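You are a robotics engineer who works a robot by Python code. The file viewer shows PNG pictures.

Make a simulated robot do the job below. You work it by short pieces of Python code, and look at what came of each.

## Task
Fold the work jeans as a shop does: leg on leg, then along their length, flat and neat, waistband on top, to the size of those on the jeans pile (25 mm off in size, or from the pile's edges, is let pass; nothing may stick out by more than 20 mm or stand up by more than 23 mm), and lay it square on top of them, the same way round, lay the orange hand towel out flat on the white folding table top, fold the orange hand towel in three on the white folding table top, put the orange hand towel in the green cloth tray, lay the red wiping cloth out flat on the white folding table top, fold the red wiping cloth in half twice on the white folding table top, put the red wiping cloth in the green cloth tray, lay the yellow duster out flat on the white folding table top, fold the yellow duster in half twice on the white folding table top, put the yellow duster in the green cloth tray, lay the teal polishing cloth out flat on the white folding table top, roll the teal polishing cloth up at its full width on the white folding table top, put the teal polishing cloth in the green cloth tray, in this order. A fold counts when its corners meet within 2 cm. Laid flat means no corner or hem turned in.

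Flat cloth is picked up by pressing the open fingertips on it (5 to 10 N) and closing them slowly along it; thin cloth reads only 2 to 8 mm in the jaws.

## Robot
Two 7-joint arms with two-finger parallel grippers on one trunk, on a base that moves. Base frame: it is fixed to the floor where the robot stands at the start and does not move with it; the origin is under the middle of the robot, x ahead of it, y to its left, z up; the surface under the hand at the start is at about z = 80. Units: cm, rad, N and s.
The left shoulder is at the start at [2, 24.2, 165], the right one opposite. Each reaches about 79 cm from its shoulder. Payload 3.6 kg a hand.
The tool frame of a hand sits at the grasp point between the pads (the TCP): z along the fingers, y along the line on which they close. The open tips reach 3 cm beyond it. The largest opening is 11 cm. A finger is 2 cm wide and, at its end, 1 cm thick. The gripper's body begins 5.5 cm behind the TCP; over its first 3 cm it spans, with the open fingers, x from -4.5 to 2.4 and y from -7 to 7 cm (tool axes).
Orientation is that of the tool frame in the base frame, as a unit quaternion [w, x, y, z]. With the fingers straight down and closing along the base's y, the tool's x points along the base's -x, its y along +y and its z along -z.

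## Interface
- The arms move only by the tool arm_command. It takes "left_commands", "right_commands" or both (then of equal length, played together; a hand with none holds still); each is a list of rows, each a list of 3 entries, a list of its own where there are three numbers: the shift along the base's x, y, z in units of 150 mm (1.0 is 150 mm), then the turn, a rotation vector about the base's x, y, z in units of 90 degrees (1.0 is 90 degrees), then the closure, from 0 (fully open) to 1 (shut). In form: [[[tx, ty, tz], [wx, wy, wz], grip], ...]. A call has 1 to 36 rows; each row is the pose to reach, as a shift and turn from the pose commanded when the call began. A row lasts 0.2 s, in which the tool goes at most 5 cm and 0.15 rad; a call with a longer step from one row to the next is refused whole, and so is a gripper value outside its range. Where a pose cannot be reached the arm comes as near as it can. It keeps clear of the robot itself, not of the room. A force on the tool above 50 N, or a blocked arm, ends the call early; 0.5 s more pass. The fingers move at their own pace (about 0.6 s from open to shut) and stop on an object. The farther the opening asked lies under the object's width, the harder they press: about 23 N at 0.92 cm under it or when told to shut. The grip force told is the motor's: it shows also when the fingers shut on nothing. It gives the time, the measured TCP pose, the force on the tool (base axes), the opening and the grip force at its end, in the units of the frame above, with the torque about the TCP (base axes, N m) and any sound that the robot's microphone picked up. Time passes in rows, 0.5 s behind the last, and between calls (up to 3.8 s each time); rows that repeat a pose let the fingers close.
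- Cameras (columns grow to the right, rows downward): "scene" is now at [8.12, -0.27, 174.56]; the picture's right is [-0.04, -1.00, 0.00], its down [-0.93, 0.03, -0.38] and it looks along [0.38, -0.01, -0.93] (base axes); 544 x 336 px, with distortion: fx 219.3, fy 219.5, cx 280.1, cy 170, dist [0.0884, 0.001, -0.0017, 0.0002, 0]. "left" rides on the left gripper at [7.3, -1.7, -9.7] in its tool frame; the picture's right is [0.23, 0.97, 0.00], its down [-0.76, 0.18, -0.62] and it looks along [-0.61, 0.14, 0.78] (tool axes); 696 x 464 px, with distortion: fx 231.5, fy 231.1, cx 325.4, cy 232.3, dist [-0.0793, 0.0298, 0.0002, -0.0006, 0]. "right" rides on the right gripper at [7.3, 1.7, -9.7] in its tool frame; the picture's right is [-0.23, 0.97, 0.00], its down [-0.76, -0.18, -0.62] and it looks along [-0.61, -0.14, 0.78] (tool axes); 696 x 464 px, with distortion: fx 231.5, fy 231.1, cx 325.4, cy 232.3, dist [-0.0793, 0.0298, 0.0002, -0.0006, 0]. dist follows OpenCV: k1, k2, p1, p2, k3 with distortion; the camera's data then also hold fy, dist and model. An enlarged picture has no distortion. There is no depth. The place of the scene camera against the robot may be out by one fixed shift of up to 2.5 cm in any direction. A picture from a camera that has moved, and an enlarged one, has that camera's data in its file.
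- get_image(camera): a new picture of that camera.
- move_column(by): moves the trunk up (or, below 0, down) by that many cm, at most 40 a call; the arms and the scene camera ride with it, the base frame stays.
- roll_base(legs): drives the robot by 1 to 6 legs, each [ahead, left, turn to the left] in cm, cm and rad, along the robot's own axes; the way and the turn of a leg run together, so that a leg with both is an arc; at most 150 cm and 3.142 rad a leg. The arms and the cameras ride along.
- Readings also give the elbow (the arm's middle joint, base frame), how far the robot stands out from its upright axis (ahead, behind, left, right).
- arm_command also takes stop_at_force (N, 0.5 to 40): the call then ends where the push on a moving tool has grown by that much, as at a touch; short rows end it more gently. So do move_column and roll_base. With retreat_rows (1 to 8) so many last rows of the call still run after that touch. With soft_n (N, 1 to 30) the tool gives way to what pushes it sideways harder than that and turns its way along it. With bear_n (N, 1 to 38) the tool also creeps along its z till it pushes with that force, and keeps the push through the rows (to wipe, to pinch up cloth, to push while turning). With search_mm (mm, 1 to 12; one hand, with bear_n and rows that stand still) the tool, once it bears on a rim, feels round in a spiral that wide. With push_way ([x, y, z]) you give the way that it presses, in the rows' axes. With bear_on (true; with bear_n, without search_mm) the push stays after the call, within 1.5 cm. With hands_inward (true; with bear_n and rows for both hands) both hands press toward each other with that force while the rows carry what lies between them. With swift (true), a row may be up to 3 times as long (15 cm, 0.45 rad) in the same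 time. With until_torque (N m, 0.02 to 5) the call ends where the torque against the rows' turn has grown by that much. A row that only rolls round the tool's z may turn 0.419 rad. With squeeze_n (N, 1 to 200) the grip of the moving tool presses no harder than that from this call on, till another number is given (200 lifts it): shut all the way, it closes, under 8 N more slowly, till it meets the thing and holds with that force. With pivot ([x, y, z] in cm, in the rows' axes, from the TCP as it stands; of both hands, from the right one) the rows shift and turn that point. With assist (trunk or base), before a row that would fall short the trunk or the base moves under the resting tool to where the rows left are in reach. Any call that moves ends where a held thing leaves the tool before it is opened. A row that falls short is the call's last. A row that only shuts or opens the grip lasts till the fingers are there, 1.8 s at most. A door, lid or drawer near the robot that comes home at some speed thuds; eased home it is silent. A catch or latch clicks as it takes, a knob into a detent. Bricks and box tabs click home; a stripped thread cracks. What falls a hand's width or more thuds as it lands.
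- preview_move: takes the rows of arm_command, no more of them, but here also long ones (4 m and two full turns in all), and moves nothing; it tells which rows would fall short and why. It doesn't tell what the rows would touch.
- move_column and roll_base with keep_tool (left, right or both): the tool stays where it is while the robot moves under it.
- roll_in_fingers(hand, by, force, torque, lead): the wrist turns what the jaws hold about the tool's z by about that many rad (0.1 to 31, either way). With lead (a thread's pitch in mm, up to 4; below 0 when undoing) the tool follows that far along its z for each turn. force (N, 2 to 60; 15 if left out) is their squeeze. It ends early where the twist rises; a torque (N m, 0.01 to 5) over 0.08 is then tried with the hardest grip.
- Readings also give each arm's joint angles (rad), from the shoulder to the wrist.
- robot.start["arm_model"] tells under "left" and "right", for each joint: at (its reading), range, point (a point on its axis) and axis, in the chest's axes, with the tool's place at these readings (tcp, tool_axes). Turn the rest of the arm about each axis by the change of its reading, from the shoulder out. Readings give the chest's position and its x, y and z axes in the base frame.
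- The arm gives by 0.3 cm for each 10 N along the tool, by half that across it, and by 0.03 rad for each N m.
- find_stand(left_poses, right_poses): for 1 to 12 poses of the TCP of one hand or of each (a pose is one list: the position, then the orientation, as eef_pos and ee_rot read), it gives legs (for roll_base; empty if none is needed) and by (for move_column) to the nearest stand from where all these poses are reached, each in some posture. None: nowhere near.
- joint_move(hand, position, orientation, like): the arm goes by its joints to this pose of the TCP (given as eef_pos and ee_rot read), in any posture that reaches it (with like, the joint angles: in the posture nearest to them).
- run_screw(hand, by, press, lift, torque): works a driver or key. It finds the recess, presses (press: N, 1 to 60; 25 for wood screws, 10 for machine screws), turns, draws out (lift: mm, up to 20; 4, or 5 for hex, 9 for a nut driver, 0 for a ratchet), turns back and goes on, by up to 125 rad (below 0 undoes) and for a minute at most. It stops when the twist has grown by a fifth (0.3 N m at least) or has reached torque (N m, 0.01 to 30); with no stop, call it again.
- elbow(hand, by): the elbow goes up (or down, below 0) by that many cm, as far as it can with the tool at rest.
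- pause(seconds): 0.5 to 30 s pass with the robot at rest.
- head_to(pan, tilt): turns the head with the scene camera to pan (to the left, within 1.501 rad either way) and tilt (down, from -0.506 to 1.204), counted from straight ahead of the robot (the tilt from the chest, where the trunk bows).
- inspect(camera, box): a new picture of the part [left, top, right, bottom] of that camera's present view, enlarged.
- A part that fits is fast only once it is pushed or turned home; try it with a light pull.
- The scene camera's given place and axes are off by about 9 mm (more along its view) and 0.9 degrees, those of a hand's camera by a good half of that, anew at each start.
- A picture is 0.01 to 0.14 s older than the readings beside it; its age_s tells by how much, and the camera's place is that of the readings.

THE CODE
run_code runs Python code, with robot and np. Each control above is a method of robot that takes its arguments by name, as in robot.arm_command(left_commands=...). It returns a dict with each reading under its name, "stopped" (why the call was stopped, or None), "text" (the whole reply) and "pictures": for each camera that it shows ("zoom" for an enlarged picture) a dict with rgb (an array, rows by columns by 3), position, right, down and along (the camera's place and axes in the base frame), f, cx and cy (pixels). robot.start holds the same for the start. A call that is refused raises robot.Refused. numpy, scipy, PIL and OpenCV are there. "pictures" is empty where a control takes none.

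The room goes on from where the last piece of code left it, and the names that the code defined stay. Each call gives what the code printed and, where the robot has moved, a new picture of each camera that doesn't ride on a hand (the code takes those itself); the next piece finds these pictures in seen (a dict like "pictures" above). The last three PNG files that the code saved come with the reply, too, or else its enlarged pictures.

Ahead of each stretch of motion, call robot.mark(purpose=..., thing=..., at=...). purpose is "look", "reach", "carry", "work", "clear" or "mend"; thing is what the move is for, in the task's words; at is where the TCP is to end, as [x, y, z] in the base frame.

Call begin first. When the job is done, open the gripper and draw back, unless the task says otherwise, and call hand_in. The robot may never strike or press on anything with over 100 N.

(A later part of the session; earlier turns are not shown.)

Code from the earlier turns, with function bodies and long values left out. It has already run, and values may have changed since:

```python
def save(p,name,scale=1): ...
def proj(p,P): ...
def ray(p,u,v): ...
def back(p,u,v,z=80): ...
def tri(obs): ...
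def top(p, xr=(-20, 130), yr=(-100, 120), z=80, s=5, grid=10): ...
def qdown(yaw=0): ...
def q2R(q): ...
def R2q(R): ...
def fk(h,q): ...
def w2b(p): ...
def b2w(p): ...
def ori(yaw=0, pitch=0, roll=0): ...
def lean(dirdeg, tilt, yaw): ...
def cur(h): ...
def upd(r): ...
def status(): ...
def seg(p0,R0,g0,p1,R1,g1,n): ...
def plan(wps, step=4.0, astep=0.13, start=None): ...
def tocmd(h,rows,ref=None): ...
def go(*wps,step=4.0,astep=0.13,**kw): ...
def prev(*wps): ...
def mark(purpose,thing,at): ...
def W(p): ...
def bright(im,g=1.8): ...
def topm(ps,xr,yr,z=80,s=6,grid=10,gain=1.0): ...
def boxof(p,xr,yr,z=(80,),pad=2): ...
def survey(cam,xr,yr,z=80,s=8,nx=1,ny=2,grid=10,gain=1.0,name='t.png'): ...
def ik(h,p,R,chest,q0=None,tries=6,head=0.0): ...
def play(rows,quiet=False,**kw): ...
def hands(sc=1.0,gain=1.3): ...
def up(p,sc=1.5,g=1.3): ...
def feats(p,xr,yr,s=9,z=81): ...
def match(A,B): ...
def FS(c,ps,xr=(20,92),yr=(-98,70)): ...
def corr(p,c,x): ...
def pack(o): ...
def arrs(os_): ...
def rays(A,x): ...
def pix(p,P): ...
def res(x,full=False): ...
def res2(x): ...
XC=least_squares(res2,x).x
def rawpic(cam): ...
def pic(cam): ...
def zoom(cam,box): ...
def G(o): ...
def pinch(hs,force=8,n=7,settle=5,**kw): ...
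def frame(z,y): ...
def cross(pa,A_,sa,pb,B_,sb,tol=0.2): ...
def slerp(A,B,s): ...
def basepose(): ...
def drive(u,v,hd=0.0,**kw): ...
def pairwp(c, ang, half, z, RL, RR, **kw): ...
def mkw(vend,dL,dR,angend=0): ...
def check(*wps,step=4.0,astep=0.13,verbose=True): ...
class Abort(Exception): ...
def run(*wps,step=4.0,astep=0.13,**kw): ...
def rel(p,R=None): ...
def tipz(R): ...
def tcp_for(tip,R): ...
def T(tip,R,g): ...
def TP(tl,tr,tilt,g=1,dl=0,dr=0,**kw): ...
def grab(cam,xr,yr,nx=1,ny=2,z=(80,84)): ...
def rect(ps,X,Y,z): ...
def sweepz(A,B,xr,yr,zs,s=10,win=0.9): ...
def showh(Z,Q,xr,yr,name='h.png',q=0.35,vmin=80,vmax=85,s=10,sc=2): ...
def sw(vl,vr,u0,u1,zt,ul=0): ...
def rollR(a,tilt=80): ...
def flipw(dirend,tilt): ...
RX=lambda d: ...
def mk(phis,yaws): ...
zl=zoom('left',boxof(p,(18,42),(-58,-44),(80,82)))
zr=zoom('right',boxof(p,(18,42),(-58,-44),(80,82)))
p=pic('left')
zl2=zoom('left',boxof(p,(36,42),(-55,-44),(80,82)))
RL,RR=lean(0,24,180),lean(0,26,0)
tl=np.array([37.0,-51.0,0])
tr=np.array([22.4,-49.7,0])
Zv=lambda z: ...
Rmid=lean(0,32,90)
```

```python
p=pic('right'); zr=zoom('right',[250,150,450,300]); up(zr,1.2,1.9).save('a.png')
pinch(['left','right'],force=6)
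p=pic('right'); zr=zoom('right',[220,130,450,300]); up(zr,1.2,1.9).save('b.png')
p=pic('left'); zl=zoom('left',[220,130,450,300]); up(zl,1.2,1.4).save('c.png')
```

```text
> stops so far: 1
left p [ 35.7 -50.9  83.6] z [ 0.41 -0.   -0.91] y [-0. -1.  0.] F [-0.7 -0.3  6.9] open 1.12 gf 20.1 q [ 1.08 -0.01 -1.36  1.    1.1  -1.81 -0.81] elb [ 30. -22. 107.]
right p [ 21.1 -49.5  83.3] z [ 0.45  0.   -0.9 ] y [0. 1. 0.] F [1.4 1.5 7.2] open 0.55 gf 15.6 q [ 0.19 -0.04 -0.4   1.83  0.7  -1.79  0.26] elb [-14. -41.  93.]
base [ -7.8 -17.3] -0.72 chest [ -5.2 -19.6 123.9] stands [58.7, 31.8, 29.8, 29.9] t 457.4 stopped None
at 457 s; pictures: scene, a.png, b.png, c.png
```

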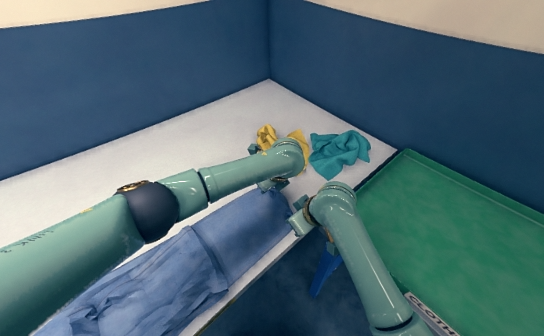

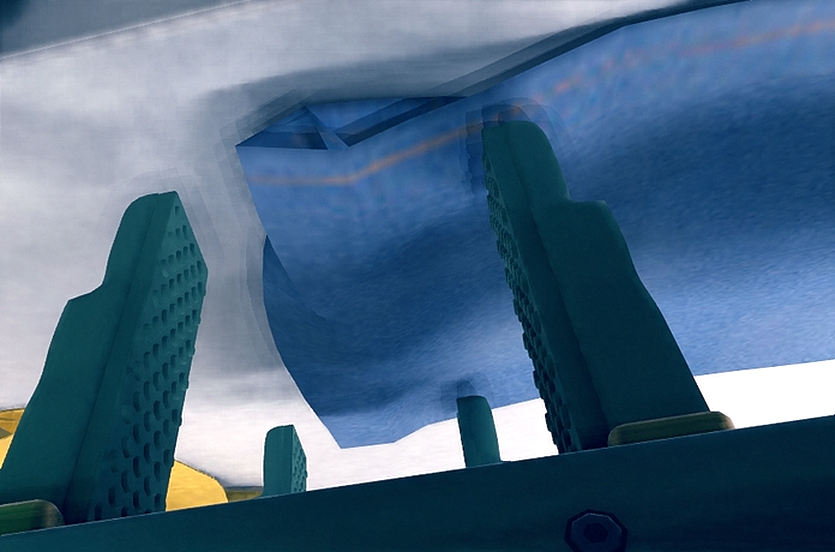

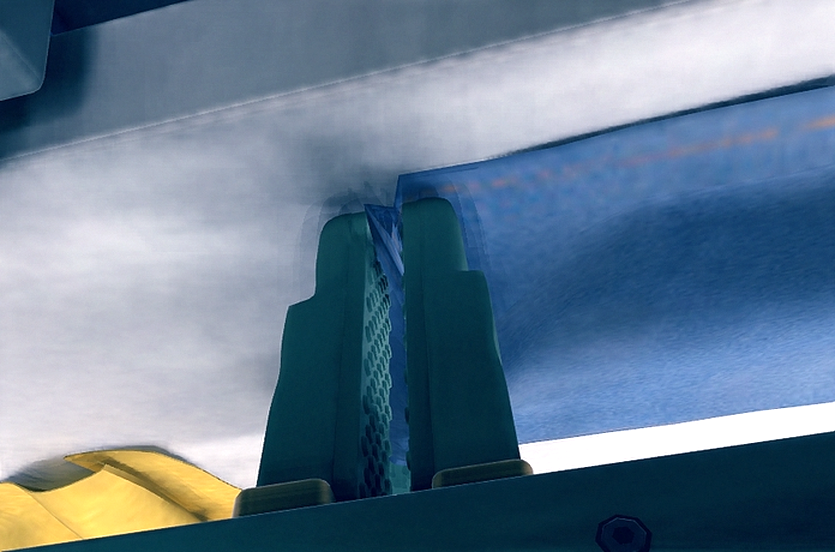

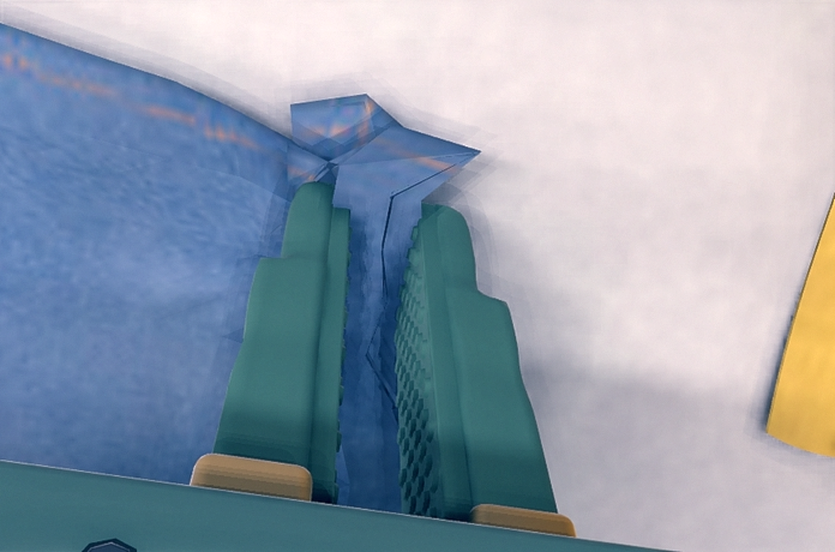

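```python
mark('work','work jeans (fold bottom leg)',(21,-3,88))
run(dict(left=T((37.1,-50.3,84),RL,1),right=T((22.4,-49,84),RR,1),step=2),
    dict(left=T((37.2,-47,91),RL,1),right=T((22.3,-46,91),RR,1),step=3),
    dict(left=T((37.2,-42,96.5),RL,1),right=T((22.3,-41,96.5),RR,1),step=3))
a,b=hands()
p=pic('scene'); zs=zoom('scene',boxof(p,(18,42),(-52,-20),(80,96))); up(zs,2,1.3).save('a.png')
```

```text
> stops so far: 1
left p [ 36. -42.  99.] z [ 0.4   0.   -0.91] y [-0.   -1.   -0.01] F [-0.2  0.1  0.7] open 1.06 gf 19.4 q [ 1.26  0.35 -1.3   1.76  1.79 -2.49 -0.23] elb [ 39. -15. 112.]
right p [ 21.1 -41.3  99. ] z [ 0.43 -0.   -0.9 ] y [-0.01  1.   -0.  ] F [ 0.1 -0.8 -1.2] open 0.54 gf 15.5 q [ 0.87  0.25 -1.09  2.16  1.44 -2.25  1.49] elb [ -6. -58. 102.]
base [ -7.8 -17.3] -0.72 chest [ -5.2 -19.9 123.8] stands [53.1, 31.8, 38.7, 36.7] t 460.4 stopped None
at 461 s; pictures: scene, hands.png, a.png
```

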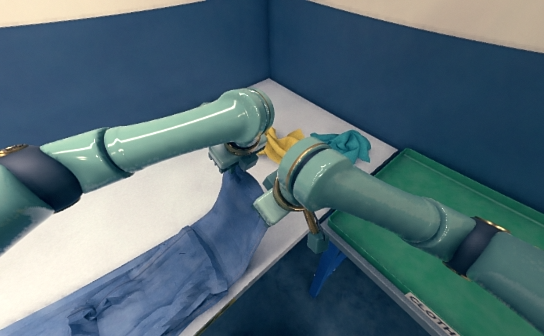

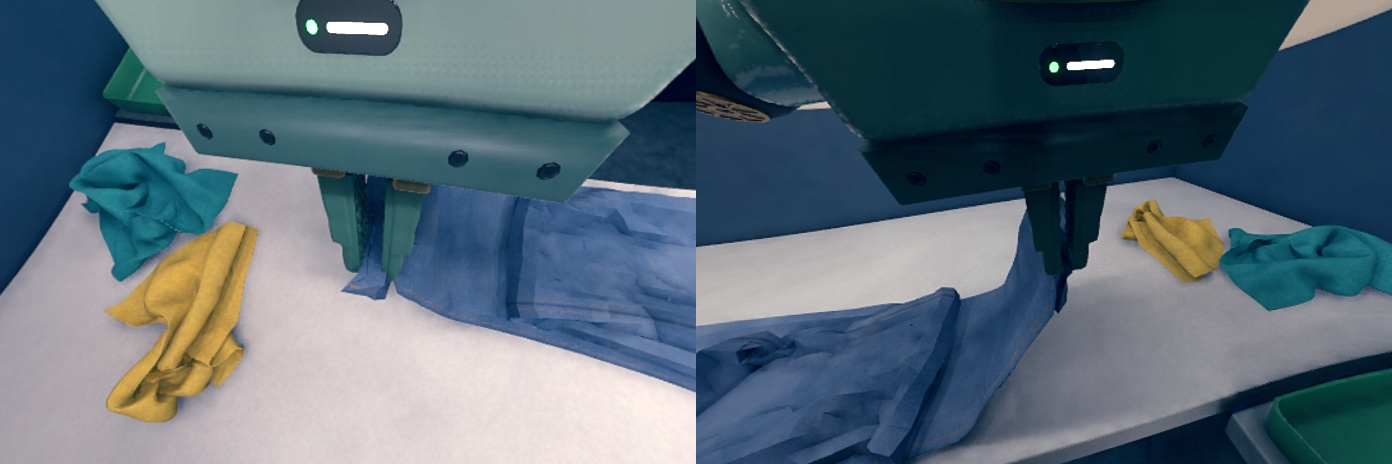

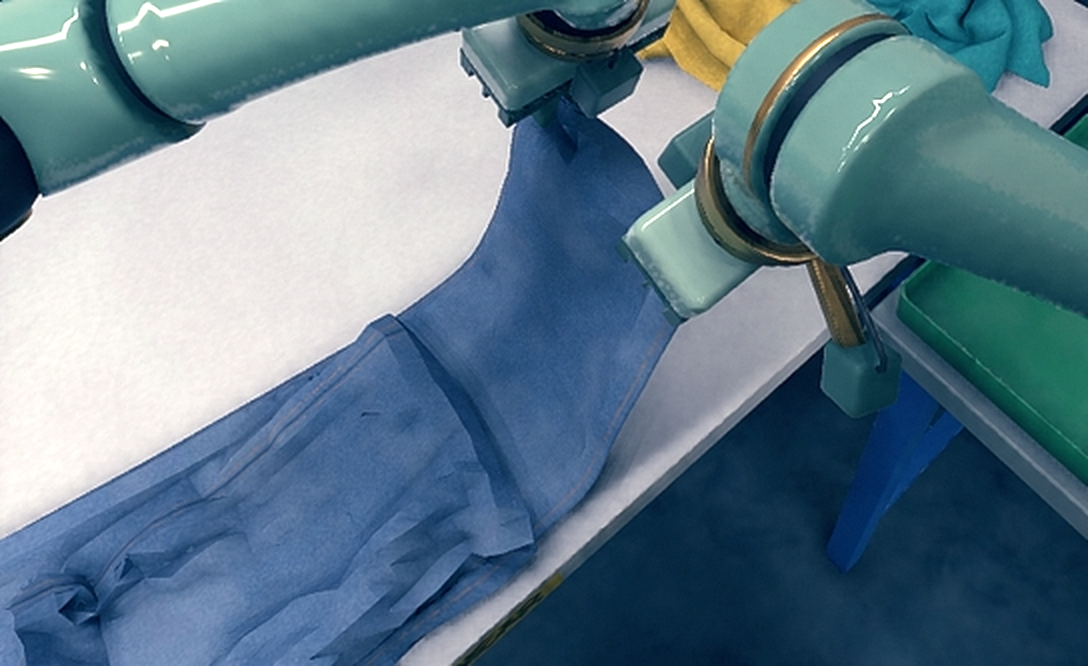

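```python
ok=check(dict(left=T((37.2,-31,86),RL,1),right=T((22.3,-30,86),RR,1)))
print(ok)
if ok:
    u0,v0,a0=basepose(); drive(u0,v0+27,np.degrees(a0))
    a,b=hands()
```

```text
True
left p [ 36. -15.  99.] z [ 0.4   0.   -0.92] y [-0.   -1.   -0.01] F [-0.2  0.8  0.3] open 1.06 gf 19.1 q [ 1.26  0.35 -1.3   1.76  1.79 -2.49 -0.24] elb [ 39.  12. 112.]
right p [ 21.  -14.3  98.8] z [ 0.43 -0.   -0.9 ] y [-0.  1. -0.] F [ 1.4 -0.6 -0.8] open 0.54 gf 15.6 q [ 0.87  0.25 -1.08  2.16  1.44 -2.25  1.49] elb [ -6. -31. 102.]
base [-8.1  9.8] -0.721 chest [ -5.2   7.3 123.9] stands [53.0, 32.8, 38.8, 36.6] t 463.1 stopped None
at 463 s; pictures: scene, hands.png
```

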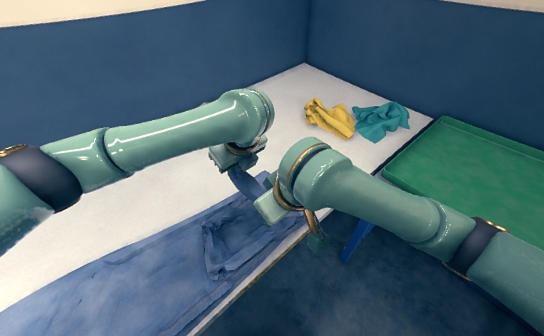

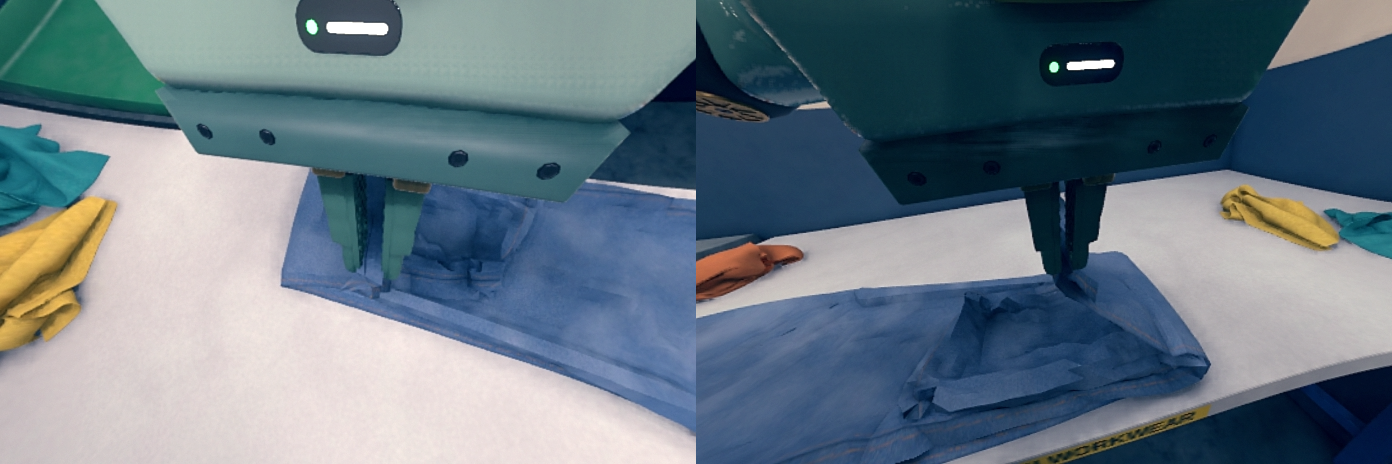

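```python
run(dict(left=T((37.3,-11,91.5),RL,1),right=T((22.3,-10.3,91.5),RR,1),step=2.5),
    dict(left=T((37.4,-7.5,86.3),RL,1),right=T((22.3,-7,86.8),RR,1),step=2))
a,b=hands()
ps=survey('left',(12,52),(-40,15),z=82.5,s=14,ny=2,gain=1.3)
p=pic('right'); zr=zoom('right',[100,90,480,330]); up(zr,1.5,1.7).save('b.png')
```

```text
> stops so far: 1
left p [36.2 -7.3 88.9] z [ 0.41 -0.   -0.91] y [-0. -1.  0.] F [-2.4 -0.8  1. ] open 1.06 gf 19.2 q [ 0.97  0.55 -1.3   1.92  1.39 -2.26 -0.4 ] elb [ 38.  20. 106.]
right p [21.  -6.9 89.4] z [ 0.44 -0.01 -0.9 ] y [-0.    1.   -0.01] F [ 2.3 -1.   0. ] open 0.55 gf 15.6 q [ 0.68  0.16 -1.3   2.02  0.98 -1.99  1.39] elb [ -8. -26.  98.]
base [-8.1  9.8] -0.721 chest [ -5.1   7.3 123.8] stands [48.1, 32.8, 44.8, 32.9] t 465.3 stopped None
at 465 s; pictures: scene, hands.png, t.png, b.png
```

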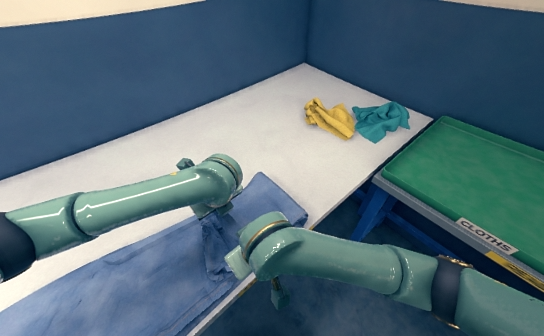

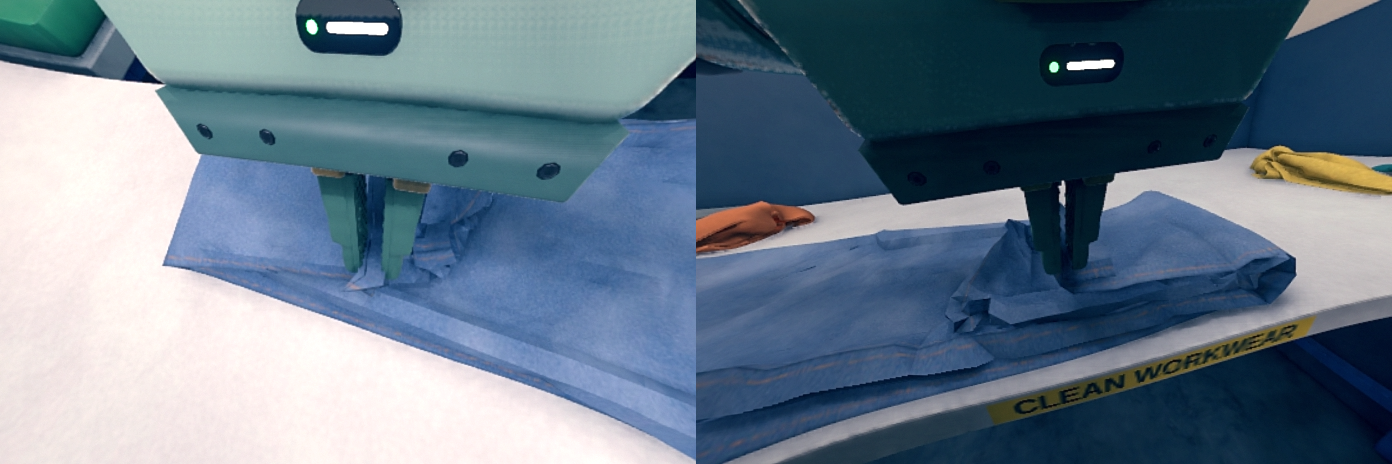

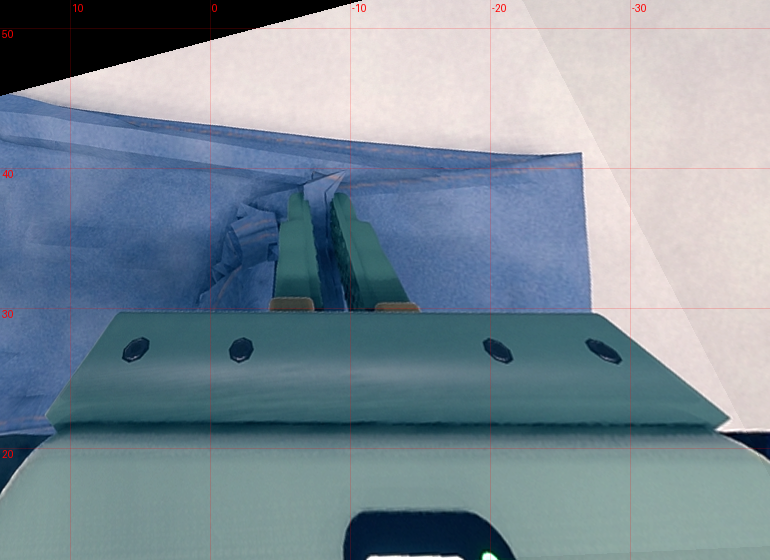

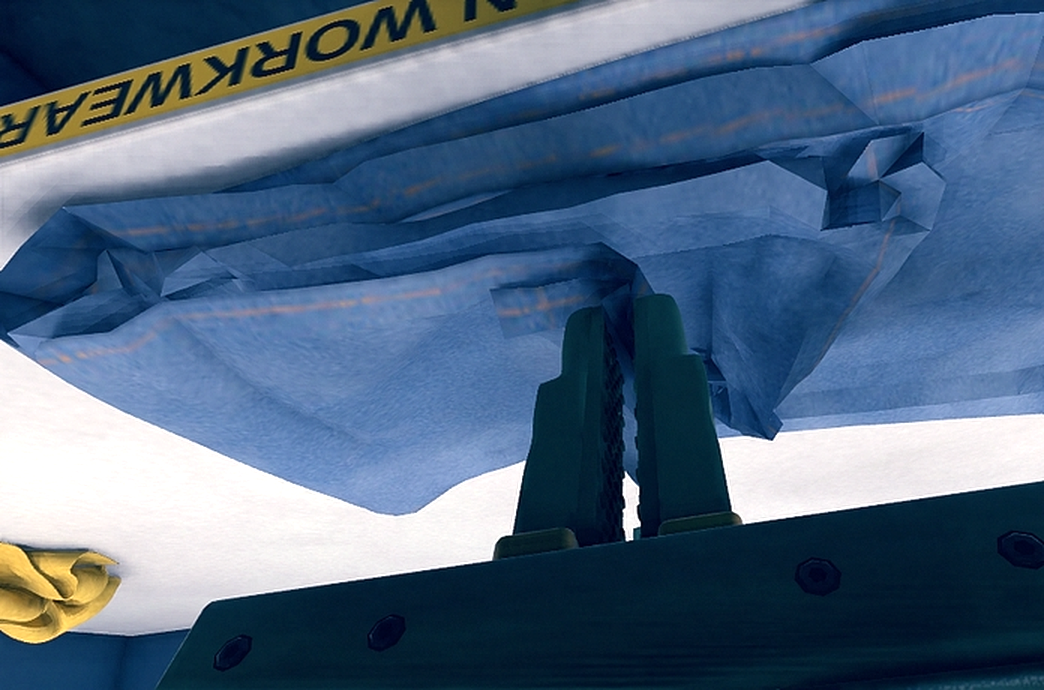

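```python
mark('clear','work jeans',(21,0,97))
wps=[dict(left=T((37.4,-7.2,85.8),RL,G(3)),right=T((22.3,-6.8,86.2),RR,G(3)),n=3),
     dict(left=T((37.4,-1.0,86.0),RL,G(3)),right=T((22.3,-0.8,86.2),RR,G(3)),step=2),
     dict(left=T((38,2,94),RL,G(3)),right=T((22,0.5,93),RR,G(3)),step=3)]
run(*wps)
a,b=hands()
p=pic('right'); zr=zoom('right',[100,40,480,300]); up(zr,1.5,1.7).rotate(180).save('b.png')
p=pic('left'); zl=zoom('left',boxof(p,(26,42),(-16,4),(82,85))); up(zl,1.5,1.4).save('c.png')
```

```text
PREVIEW(10 rows): right hand would fall short: row 8, 9, 10 (row 8: the arm would meet the robot's body; short by 1.0 cm and 0.0 rad; the last pose is in reach with the trunk moved by 10.0 cm; with assist the robot looks for a place from which the rows are in reach)
Traceback (most recent call last):
  File "code138", line 6, in <module>
    run(*wps)
    ~~~^^^^^^
  File "code52", line 12, in run
    if not check(*wps,step=step,astep=astep): raise Abort('preview')
                                              ^^^^^^^^^^^^^^^^^^^^^^
Abort: preview
at 465 s; pictures: scene
```

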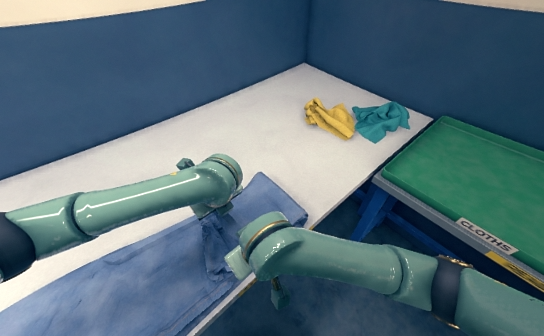

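```python
wps[1]=dict(left=T((37.4,-1.0,86.0),RL,G(3)),right=T((22.8,-1.3,86.2),RR,G(3)),step=2)
wps[2]=dict(left=T((39,1,94),RL,G(3)),right=T((23,-3,94),lean(0,22,-10),G(3)),step=3)
run(*wps)
a,b=hands()
p=pic('right'); zr=zoom('right',[100,40,480,300]); up(zr,1.5,1.7).rotate(180).save('b.png')
p=pic('left'); zl=zoom('left',boxof(p,(26,42),(-16,4),(82,85))); up(zl,1.5,1.4).save('c.png')
```

```text
> stops so far: 1
left p [37.8  0.6 96.7] z [ 0.41  0.   -0.91] y [ 0.01 -1.    0.  ] F [-0.6 -1.   0.1] open 3.01 gf 0.1 q [ 1.08  0.85 -1.27  2.27  1.7  -2.39 -0.26] elb [ 41.  27. 112.]
right p [21.9 -3.  96.9] z [ 0.38  0.   -0.93] y [0.16 0.98 0.07] F [-0.2 -0.2 -0.1] open 3.01 gf 0.0 q [ 0.64 -0.11 -1.14  2.03  1.36 -2.61  1.87] elb [ -3. -19.  98.]
base [-8.1  9.8] -0.721 chest [ -5.1   7.3 123.8] stands [44.0, 32.8, 52.7, 30.1] t 467.8 stopped None
at 468 s; pictures: scene, hands.png, b.png, c.png
```

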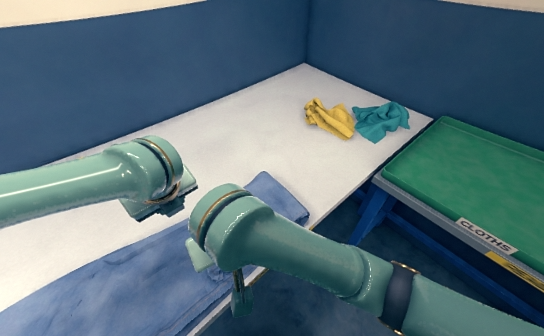

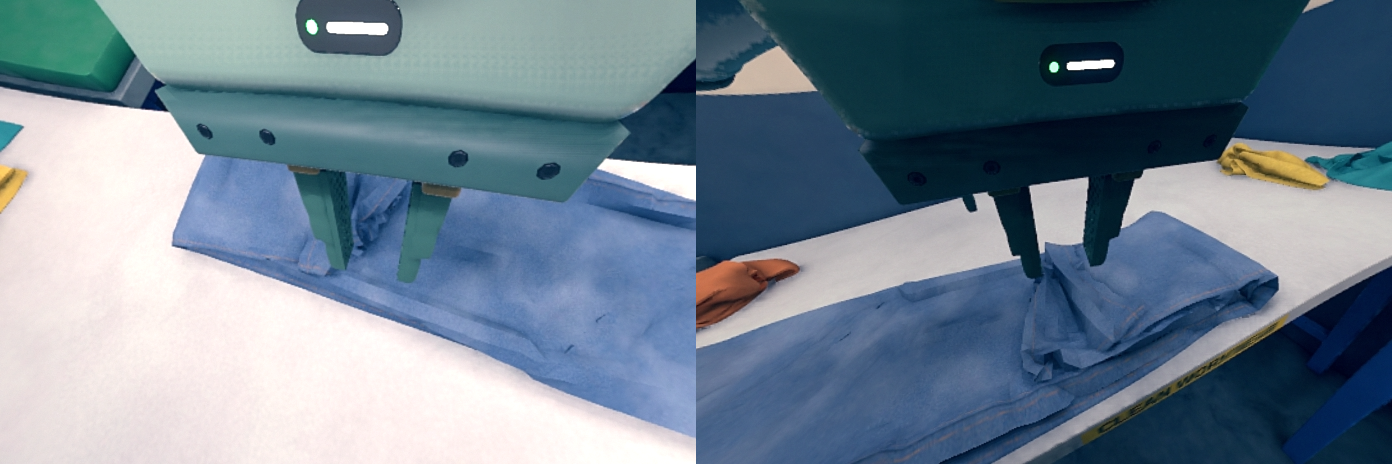

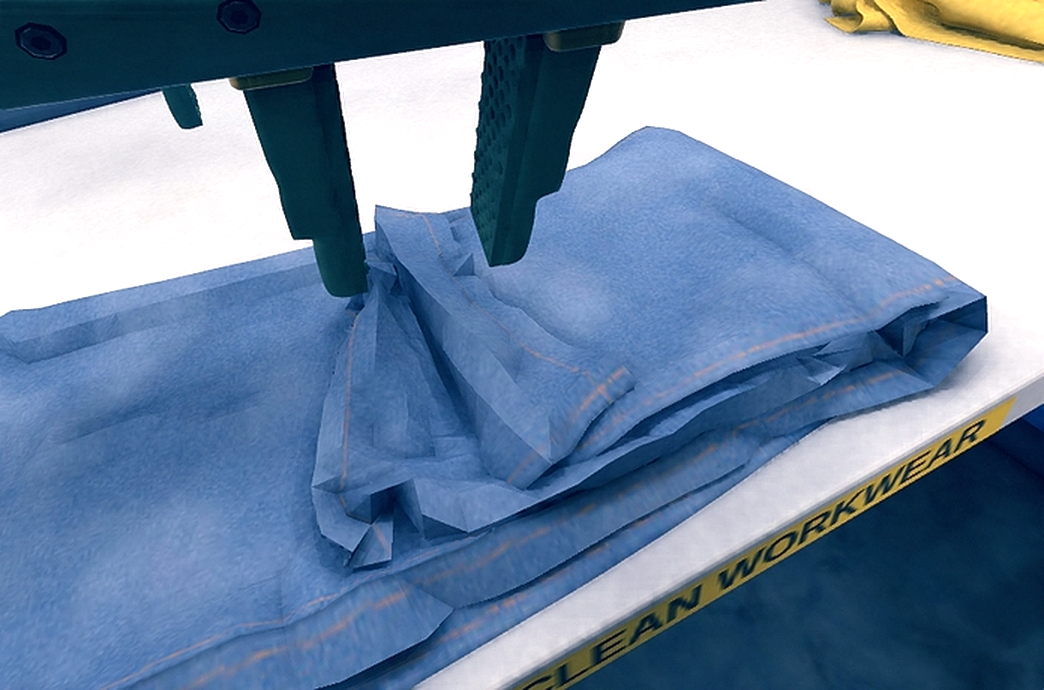

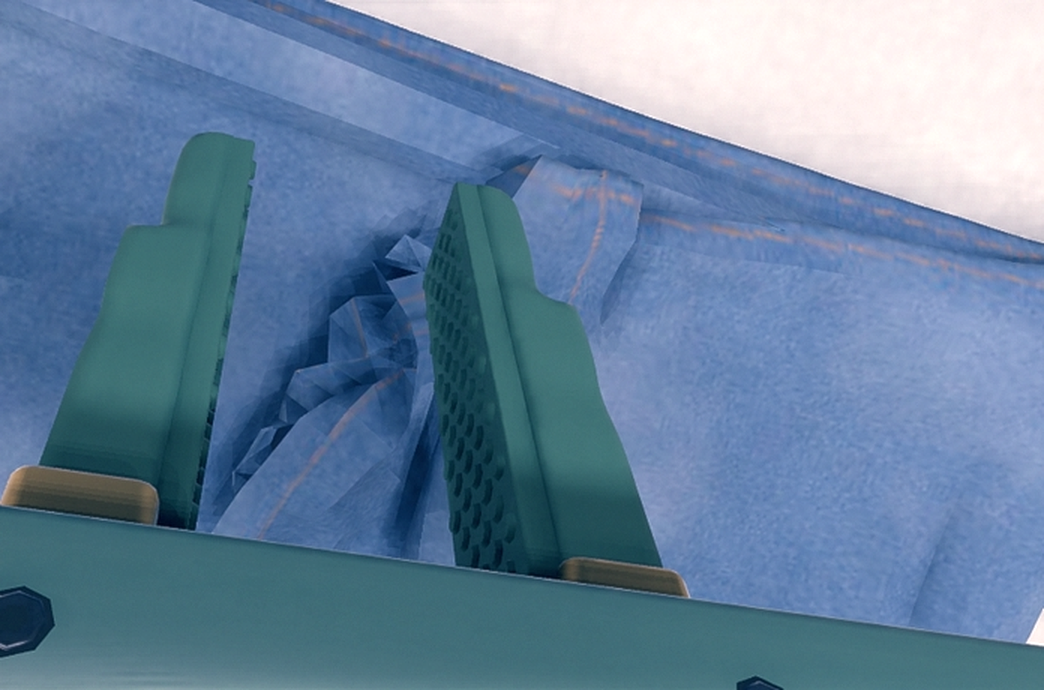

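```python
xr,yr=(17,45),(-30,12)
A=grab('right',xr,yr,1,2,(80,85)); B=grab('left',xr,yr,1,2,(80,85)); C=grab('scene',xr,yr,1,2,(80,85))
Z2,Q2=sweepz(A,B,xr,yr,np.arange(79.8,87,0.15)); showh(Z2,Q2,xr,yr,'h2.png',vmin=80,vmax=86)
p=pic('right'); zr=zoom('right',boxof(p,(20,42),(-14,4),(82,86))); up(zr,1.5,1.7).save('b.png')
p=pic('scene'); zs=zoom('scene',boxof(p,(18,42),(-30,0),(80,86))); up(zs,2,1.3).save('a.png')
```

```text
at 468 s; pictures: h2.png, b.png, a.png
```

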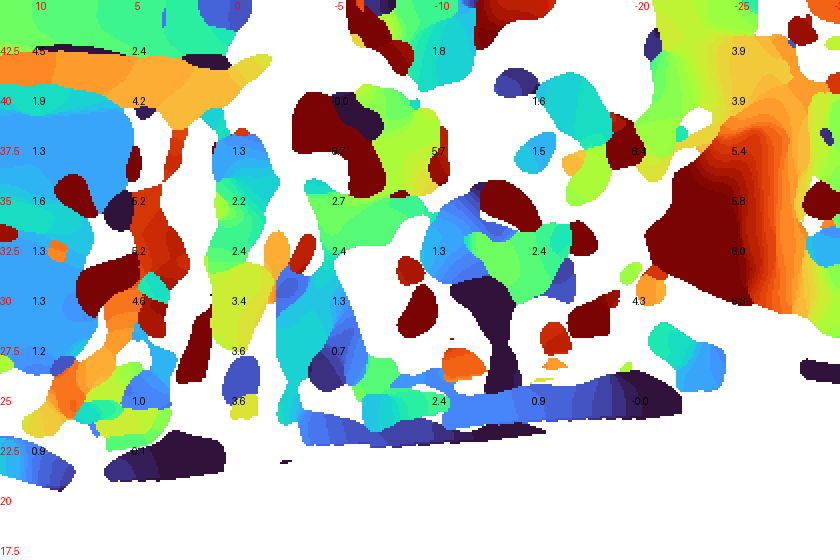

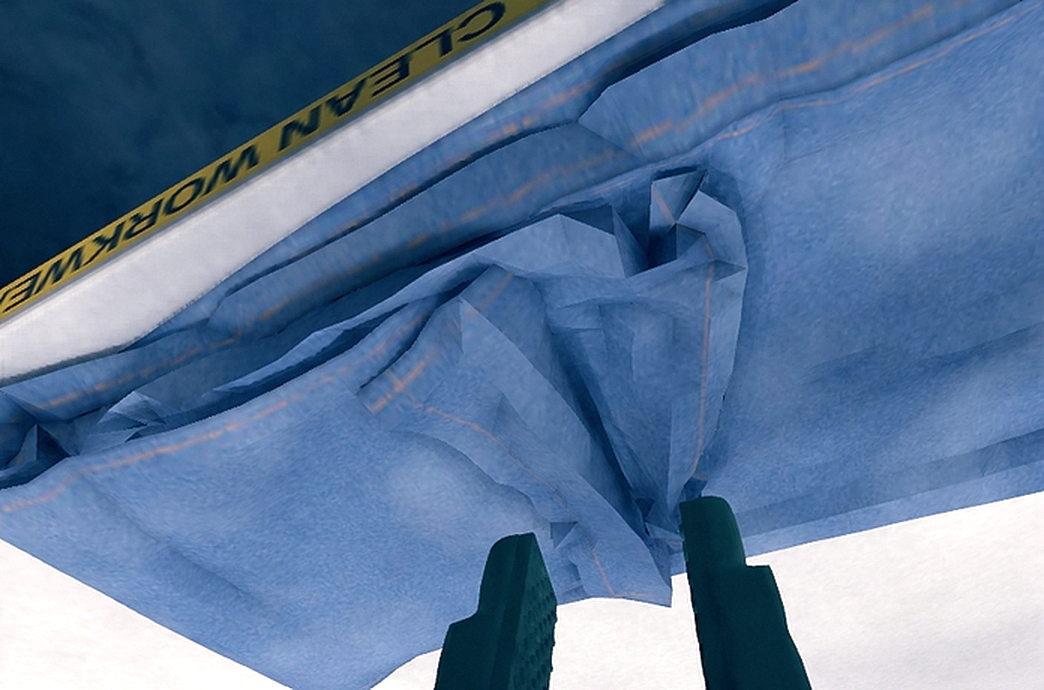

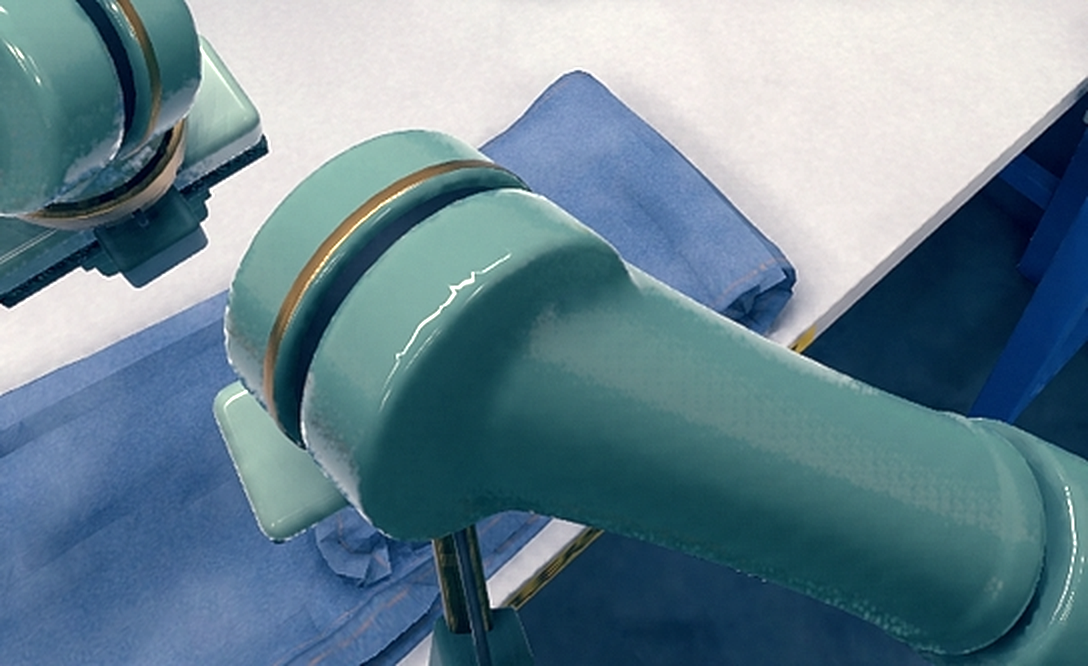

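```python
xr,yr=(19,42),(-20,4)
A0=grab('right',xr,yr,1,1,(82,86)); B0=grab('left',xr,yr,1,1,(82,86)); zr0=zr; zl0=zl
RL2,RR2=lean(0,15,180),lean(0,26,0)
mark('work','work jeans (brush hem of bottom leg open)',(24,-2,87))
run(dict(left=T((36.5,-13,88.5),RL2,1),right=T((24.8,-14,89.5),RR2,1),step=3.5))
A1=grab('right',xr,yr,1,1,(82,86)); B1=grab('left',xr,yr,1,1,(82,86))
Z,Q=sweepz(A0,A1,xr,yr,np.arange(80.5,88,0.15)); showh(Z,Q,xr,yr,'h.png',vmin=80,vmax=87,sc=3)
up(A1[0],1.5,1.8).save('b.png'); up(B1[0],1.5,1.4).save('c.png')
```

```text
> stops so far: 1
left p [ 35.6 -12.8  91.6] z [ 0.26  0.   -0.97] y [-0.01 -1.   -0.  ] F [-0.5  0.2 -0.1] open 0.0 gf 18.5 q [ 1.06  0.42 -1.22  1.73  1.58 -2.25 -0.49] elb [ 37.  15. 107.]
right p [ 23.6 -14.   92.3] z [ 0.44 -0.01 -0.9 ] y [ 0.01  1.   -0.  ] F [-0.  -0.4 -0.7] open 0.0 gf 18.1 q [ 0.68  0.19 -1.05  1.98  1.11 -2.03  1.19] elb [ -8. -27.  98.]
base [-8.1  9.8] -0.721 chest [ -5.1   7.2 123.8] stands [51.9, 32.8, 41.2, 34.5] t 469.3 stopped None
at 469 s; pictures: scene, h.png, b.png, c.png
```

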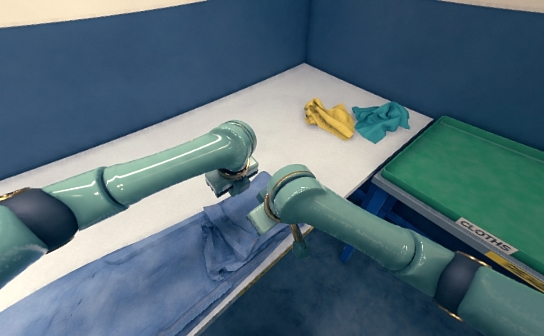

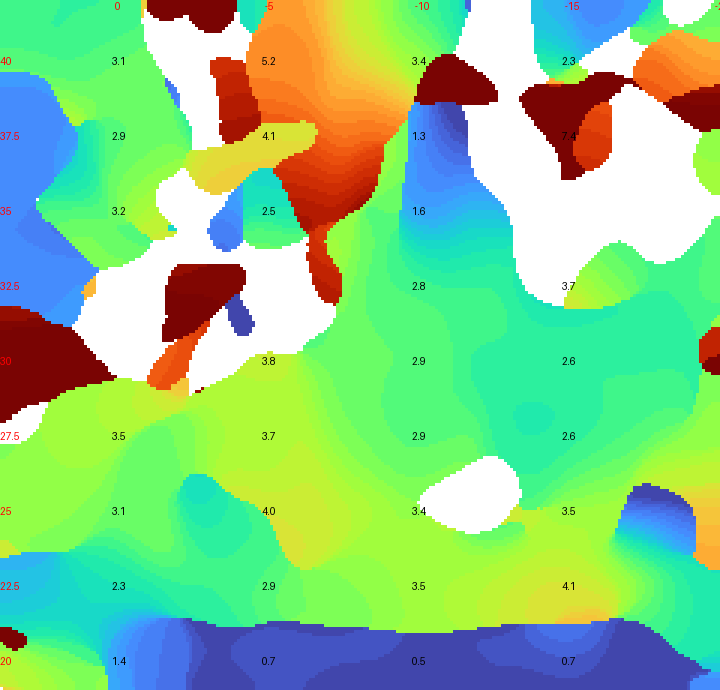

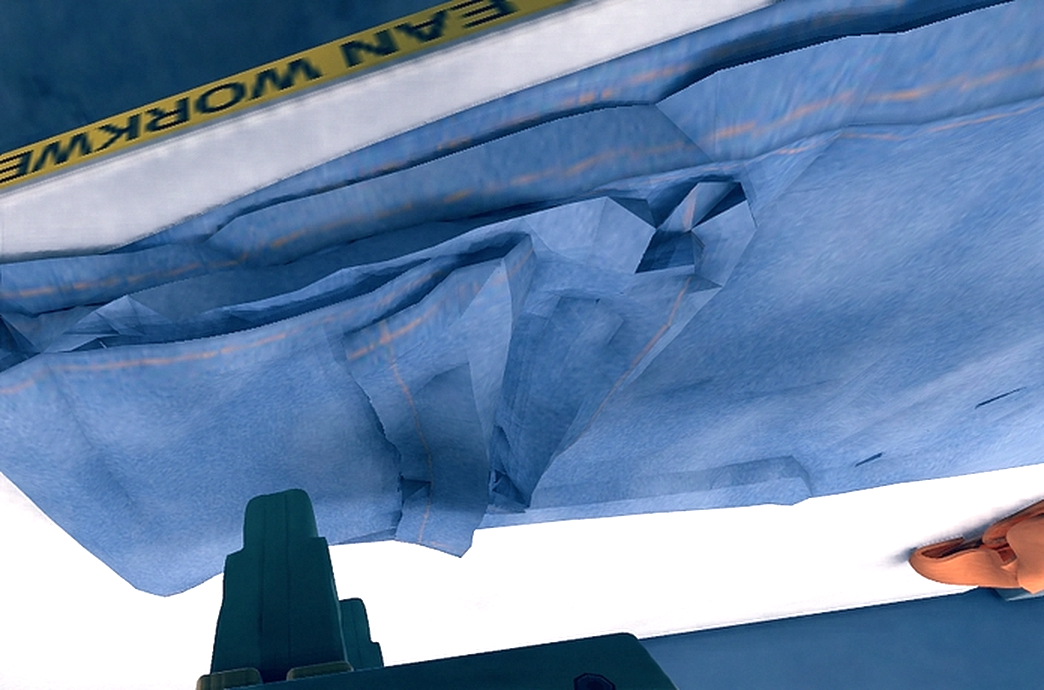

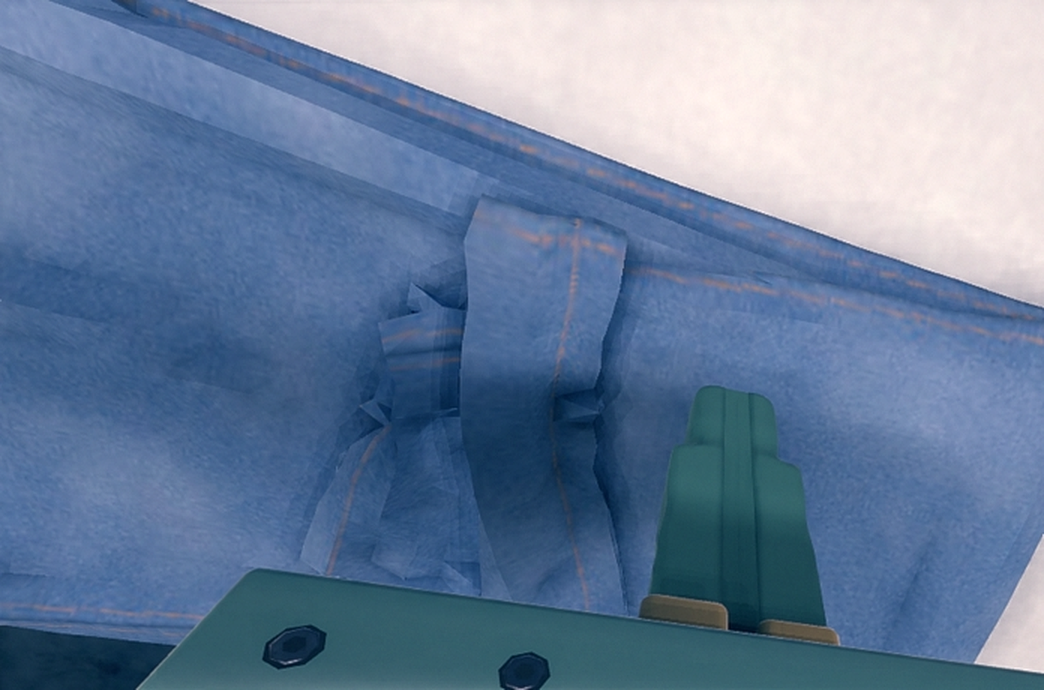

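```python
def both(v,dz,**k): return dict(left=T((37.0,v+0.8,82.85+dz),RL2,1),right=T((26.3,v,83.25+dz),RR2,1),**k)
wps=[both(-13,1.5,step=3),both(-12.5,0,step=1),both(-8.5,0.05,step=1.3),both(-4.5,0.8,step=1.4),both(0,1.5,step=1.5),both(0.5,6,step=3)]
run(*wps)
xr,yr=(19,42),(-20,6)
A1=grab('right',xr,yr,1,1,(82,86)); B1=grab('left',xr,yr,1,1,(82,86))
up(A1[0],1.5,1.8).save('b.png'); up(B1[0],1.5,1.4).save('c.png')
```

```text
> stops so far: 1
left p [36.3  1.3 91.5] z [ 0.26 -0.   -0.97] y [-0. -1.  0.] F [-0.2  0.1  0.4] open 0.0 gf 18.2 q [ 0.91  0.86 -1.19  2.2   1.56 -2.18 -0.47] elb [ 39.  29. 109.]
right p [24.8  0.2 91.9] z [ 0.44  0.01 -0.9 ] y [-0.    1.    0.01] F [-0.4 -0.1 -0.6] open 0.0 gf 18.0 q [ 0.52 -0.17 -1.2   1.84  0.86 -2.16  1.32] elb [ -5. -15.  96.]
base [-8.1  9.8] -0.721 chest [ -5.3   7.2 123.8] stands [43.1, 32.8, 53.1, 30.3] t 473.2 stopped None
at 474 s; pictures: scene, b.png, c.png
```

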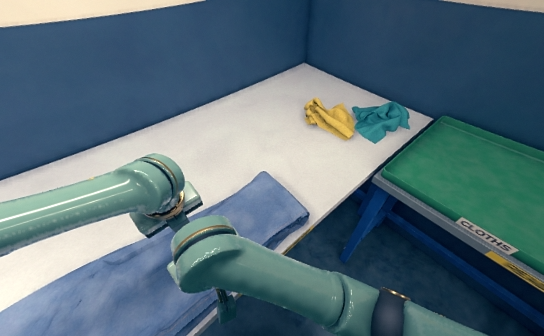

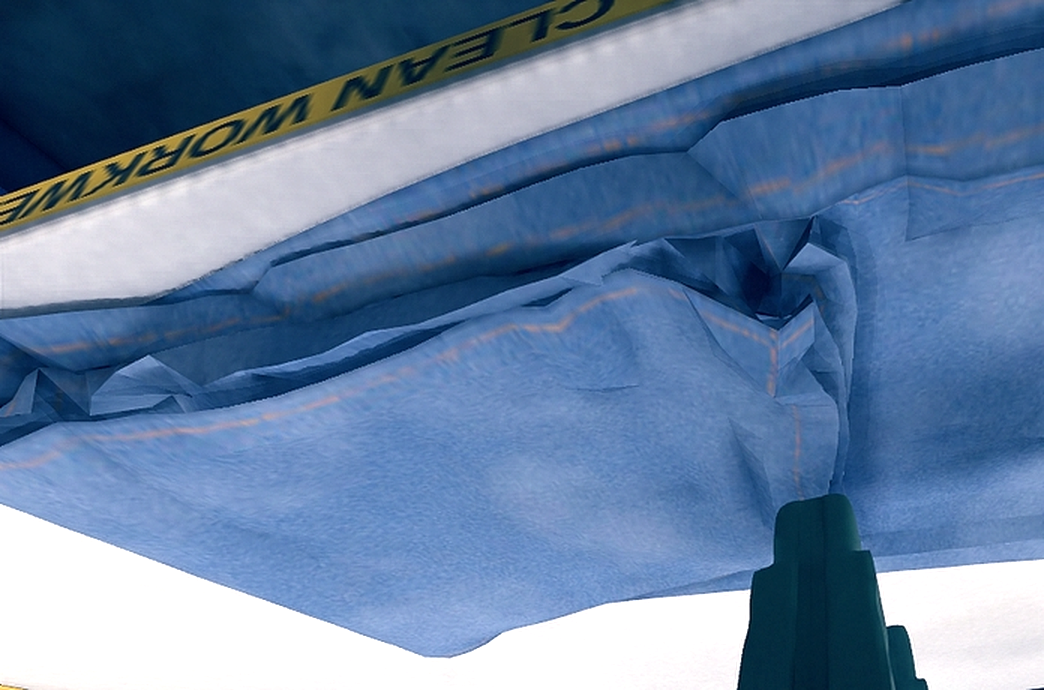

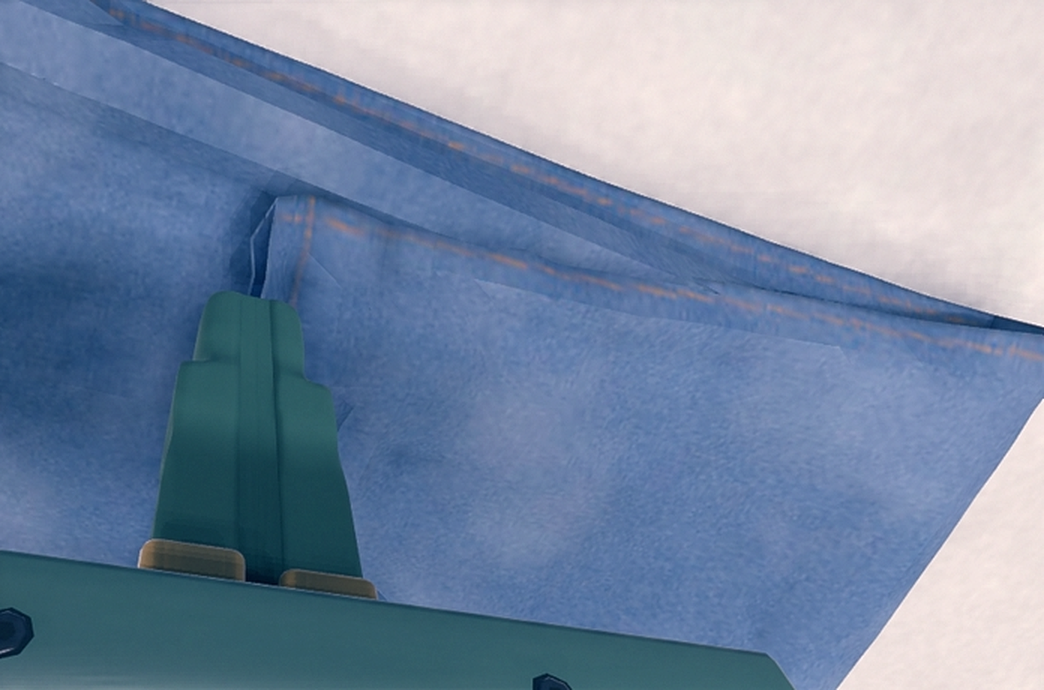

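```python
mark('reach','work jeans (waistband)',(30,45,86))
run(dict(left=T((44,-12,95),lean(-41,15,139),G(6)),right=T((25,-13,95),lean(-41,22,-41),G(6)),step=4))
drive(-2,25,5)
a,b=hands()
ps=survey('left',(12,56),(0,60),z=81,s=14,ny=2,gain=1.3)
ps=survey('right',(12,56),(0,60),z=81,s=14,ny=2,gain=1.5,name='t2.png')
```

```text
> stops so far: 1
left p [ 43.4 -11.4  97.7] z [ 0.19 -0.16 -0.97] y [-0.66 -0.75 -0.  ] F [0.7 0.2 0.3] open 6.04 gf 0.2 q [ 1.1   0.6  -1.02  1.74  1.62 -2.07 -1.51] elb [ 40.  20. 110.]
right p [ 24.  -12.   97.8] z [ 0.28 -0.24 -0.93] y [0.66 0.75 0.  ] F [-0.1  0.1  0. ] open 5.93 gf 0.1 q [ 1.26  0.07 -1.48  1.9   1.64 -2.28  2.52] elb [  2. -31. 111.]
base [-8.1  9.8] -0.721 chest [ -5.3   7.2 123.8] stands [59.4, 32.8, 47.2, 30.4] t 476.5 stopped None
left p [48.2 48.6 97.9] z [ 0.25  0.03 -0.97] y [ 0.12 -0.99 -0.  ] F [ 0.4 -0.5 -0.1] open 6.04 gf 0.1 q [ 1.1   0.6  -1.02  1.75  1.62 -2.07 -1.51] elb [ 23.  68. 110.]
right p [35.7 34.1 97.8] z [ 0.37  0.04 -0.93] y [-0.11  0.99  0.  ] F [ 0.6  0.2 -0.5] open 5.93 gf 0.1 q [ 1.26  0.07 -1.48  1.9   1.64 -2.28  2.52] elb [ 35.   5. 111.]
base [-2.1 25.2] 0.115 chest [  1.7  25.4 123.8] stands [59.4, 30.0, 47.2, 30.5] t 479.2 stopped None
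at 479 s; pictures: scene, hands.png, t.png, t2.png
```

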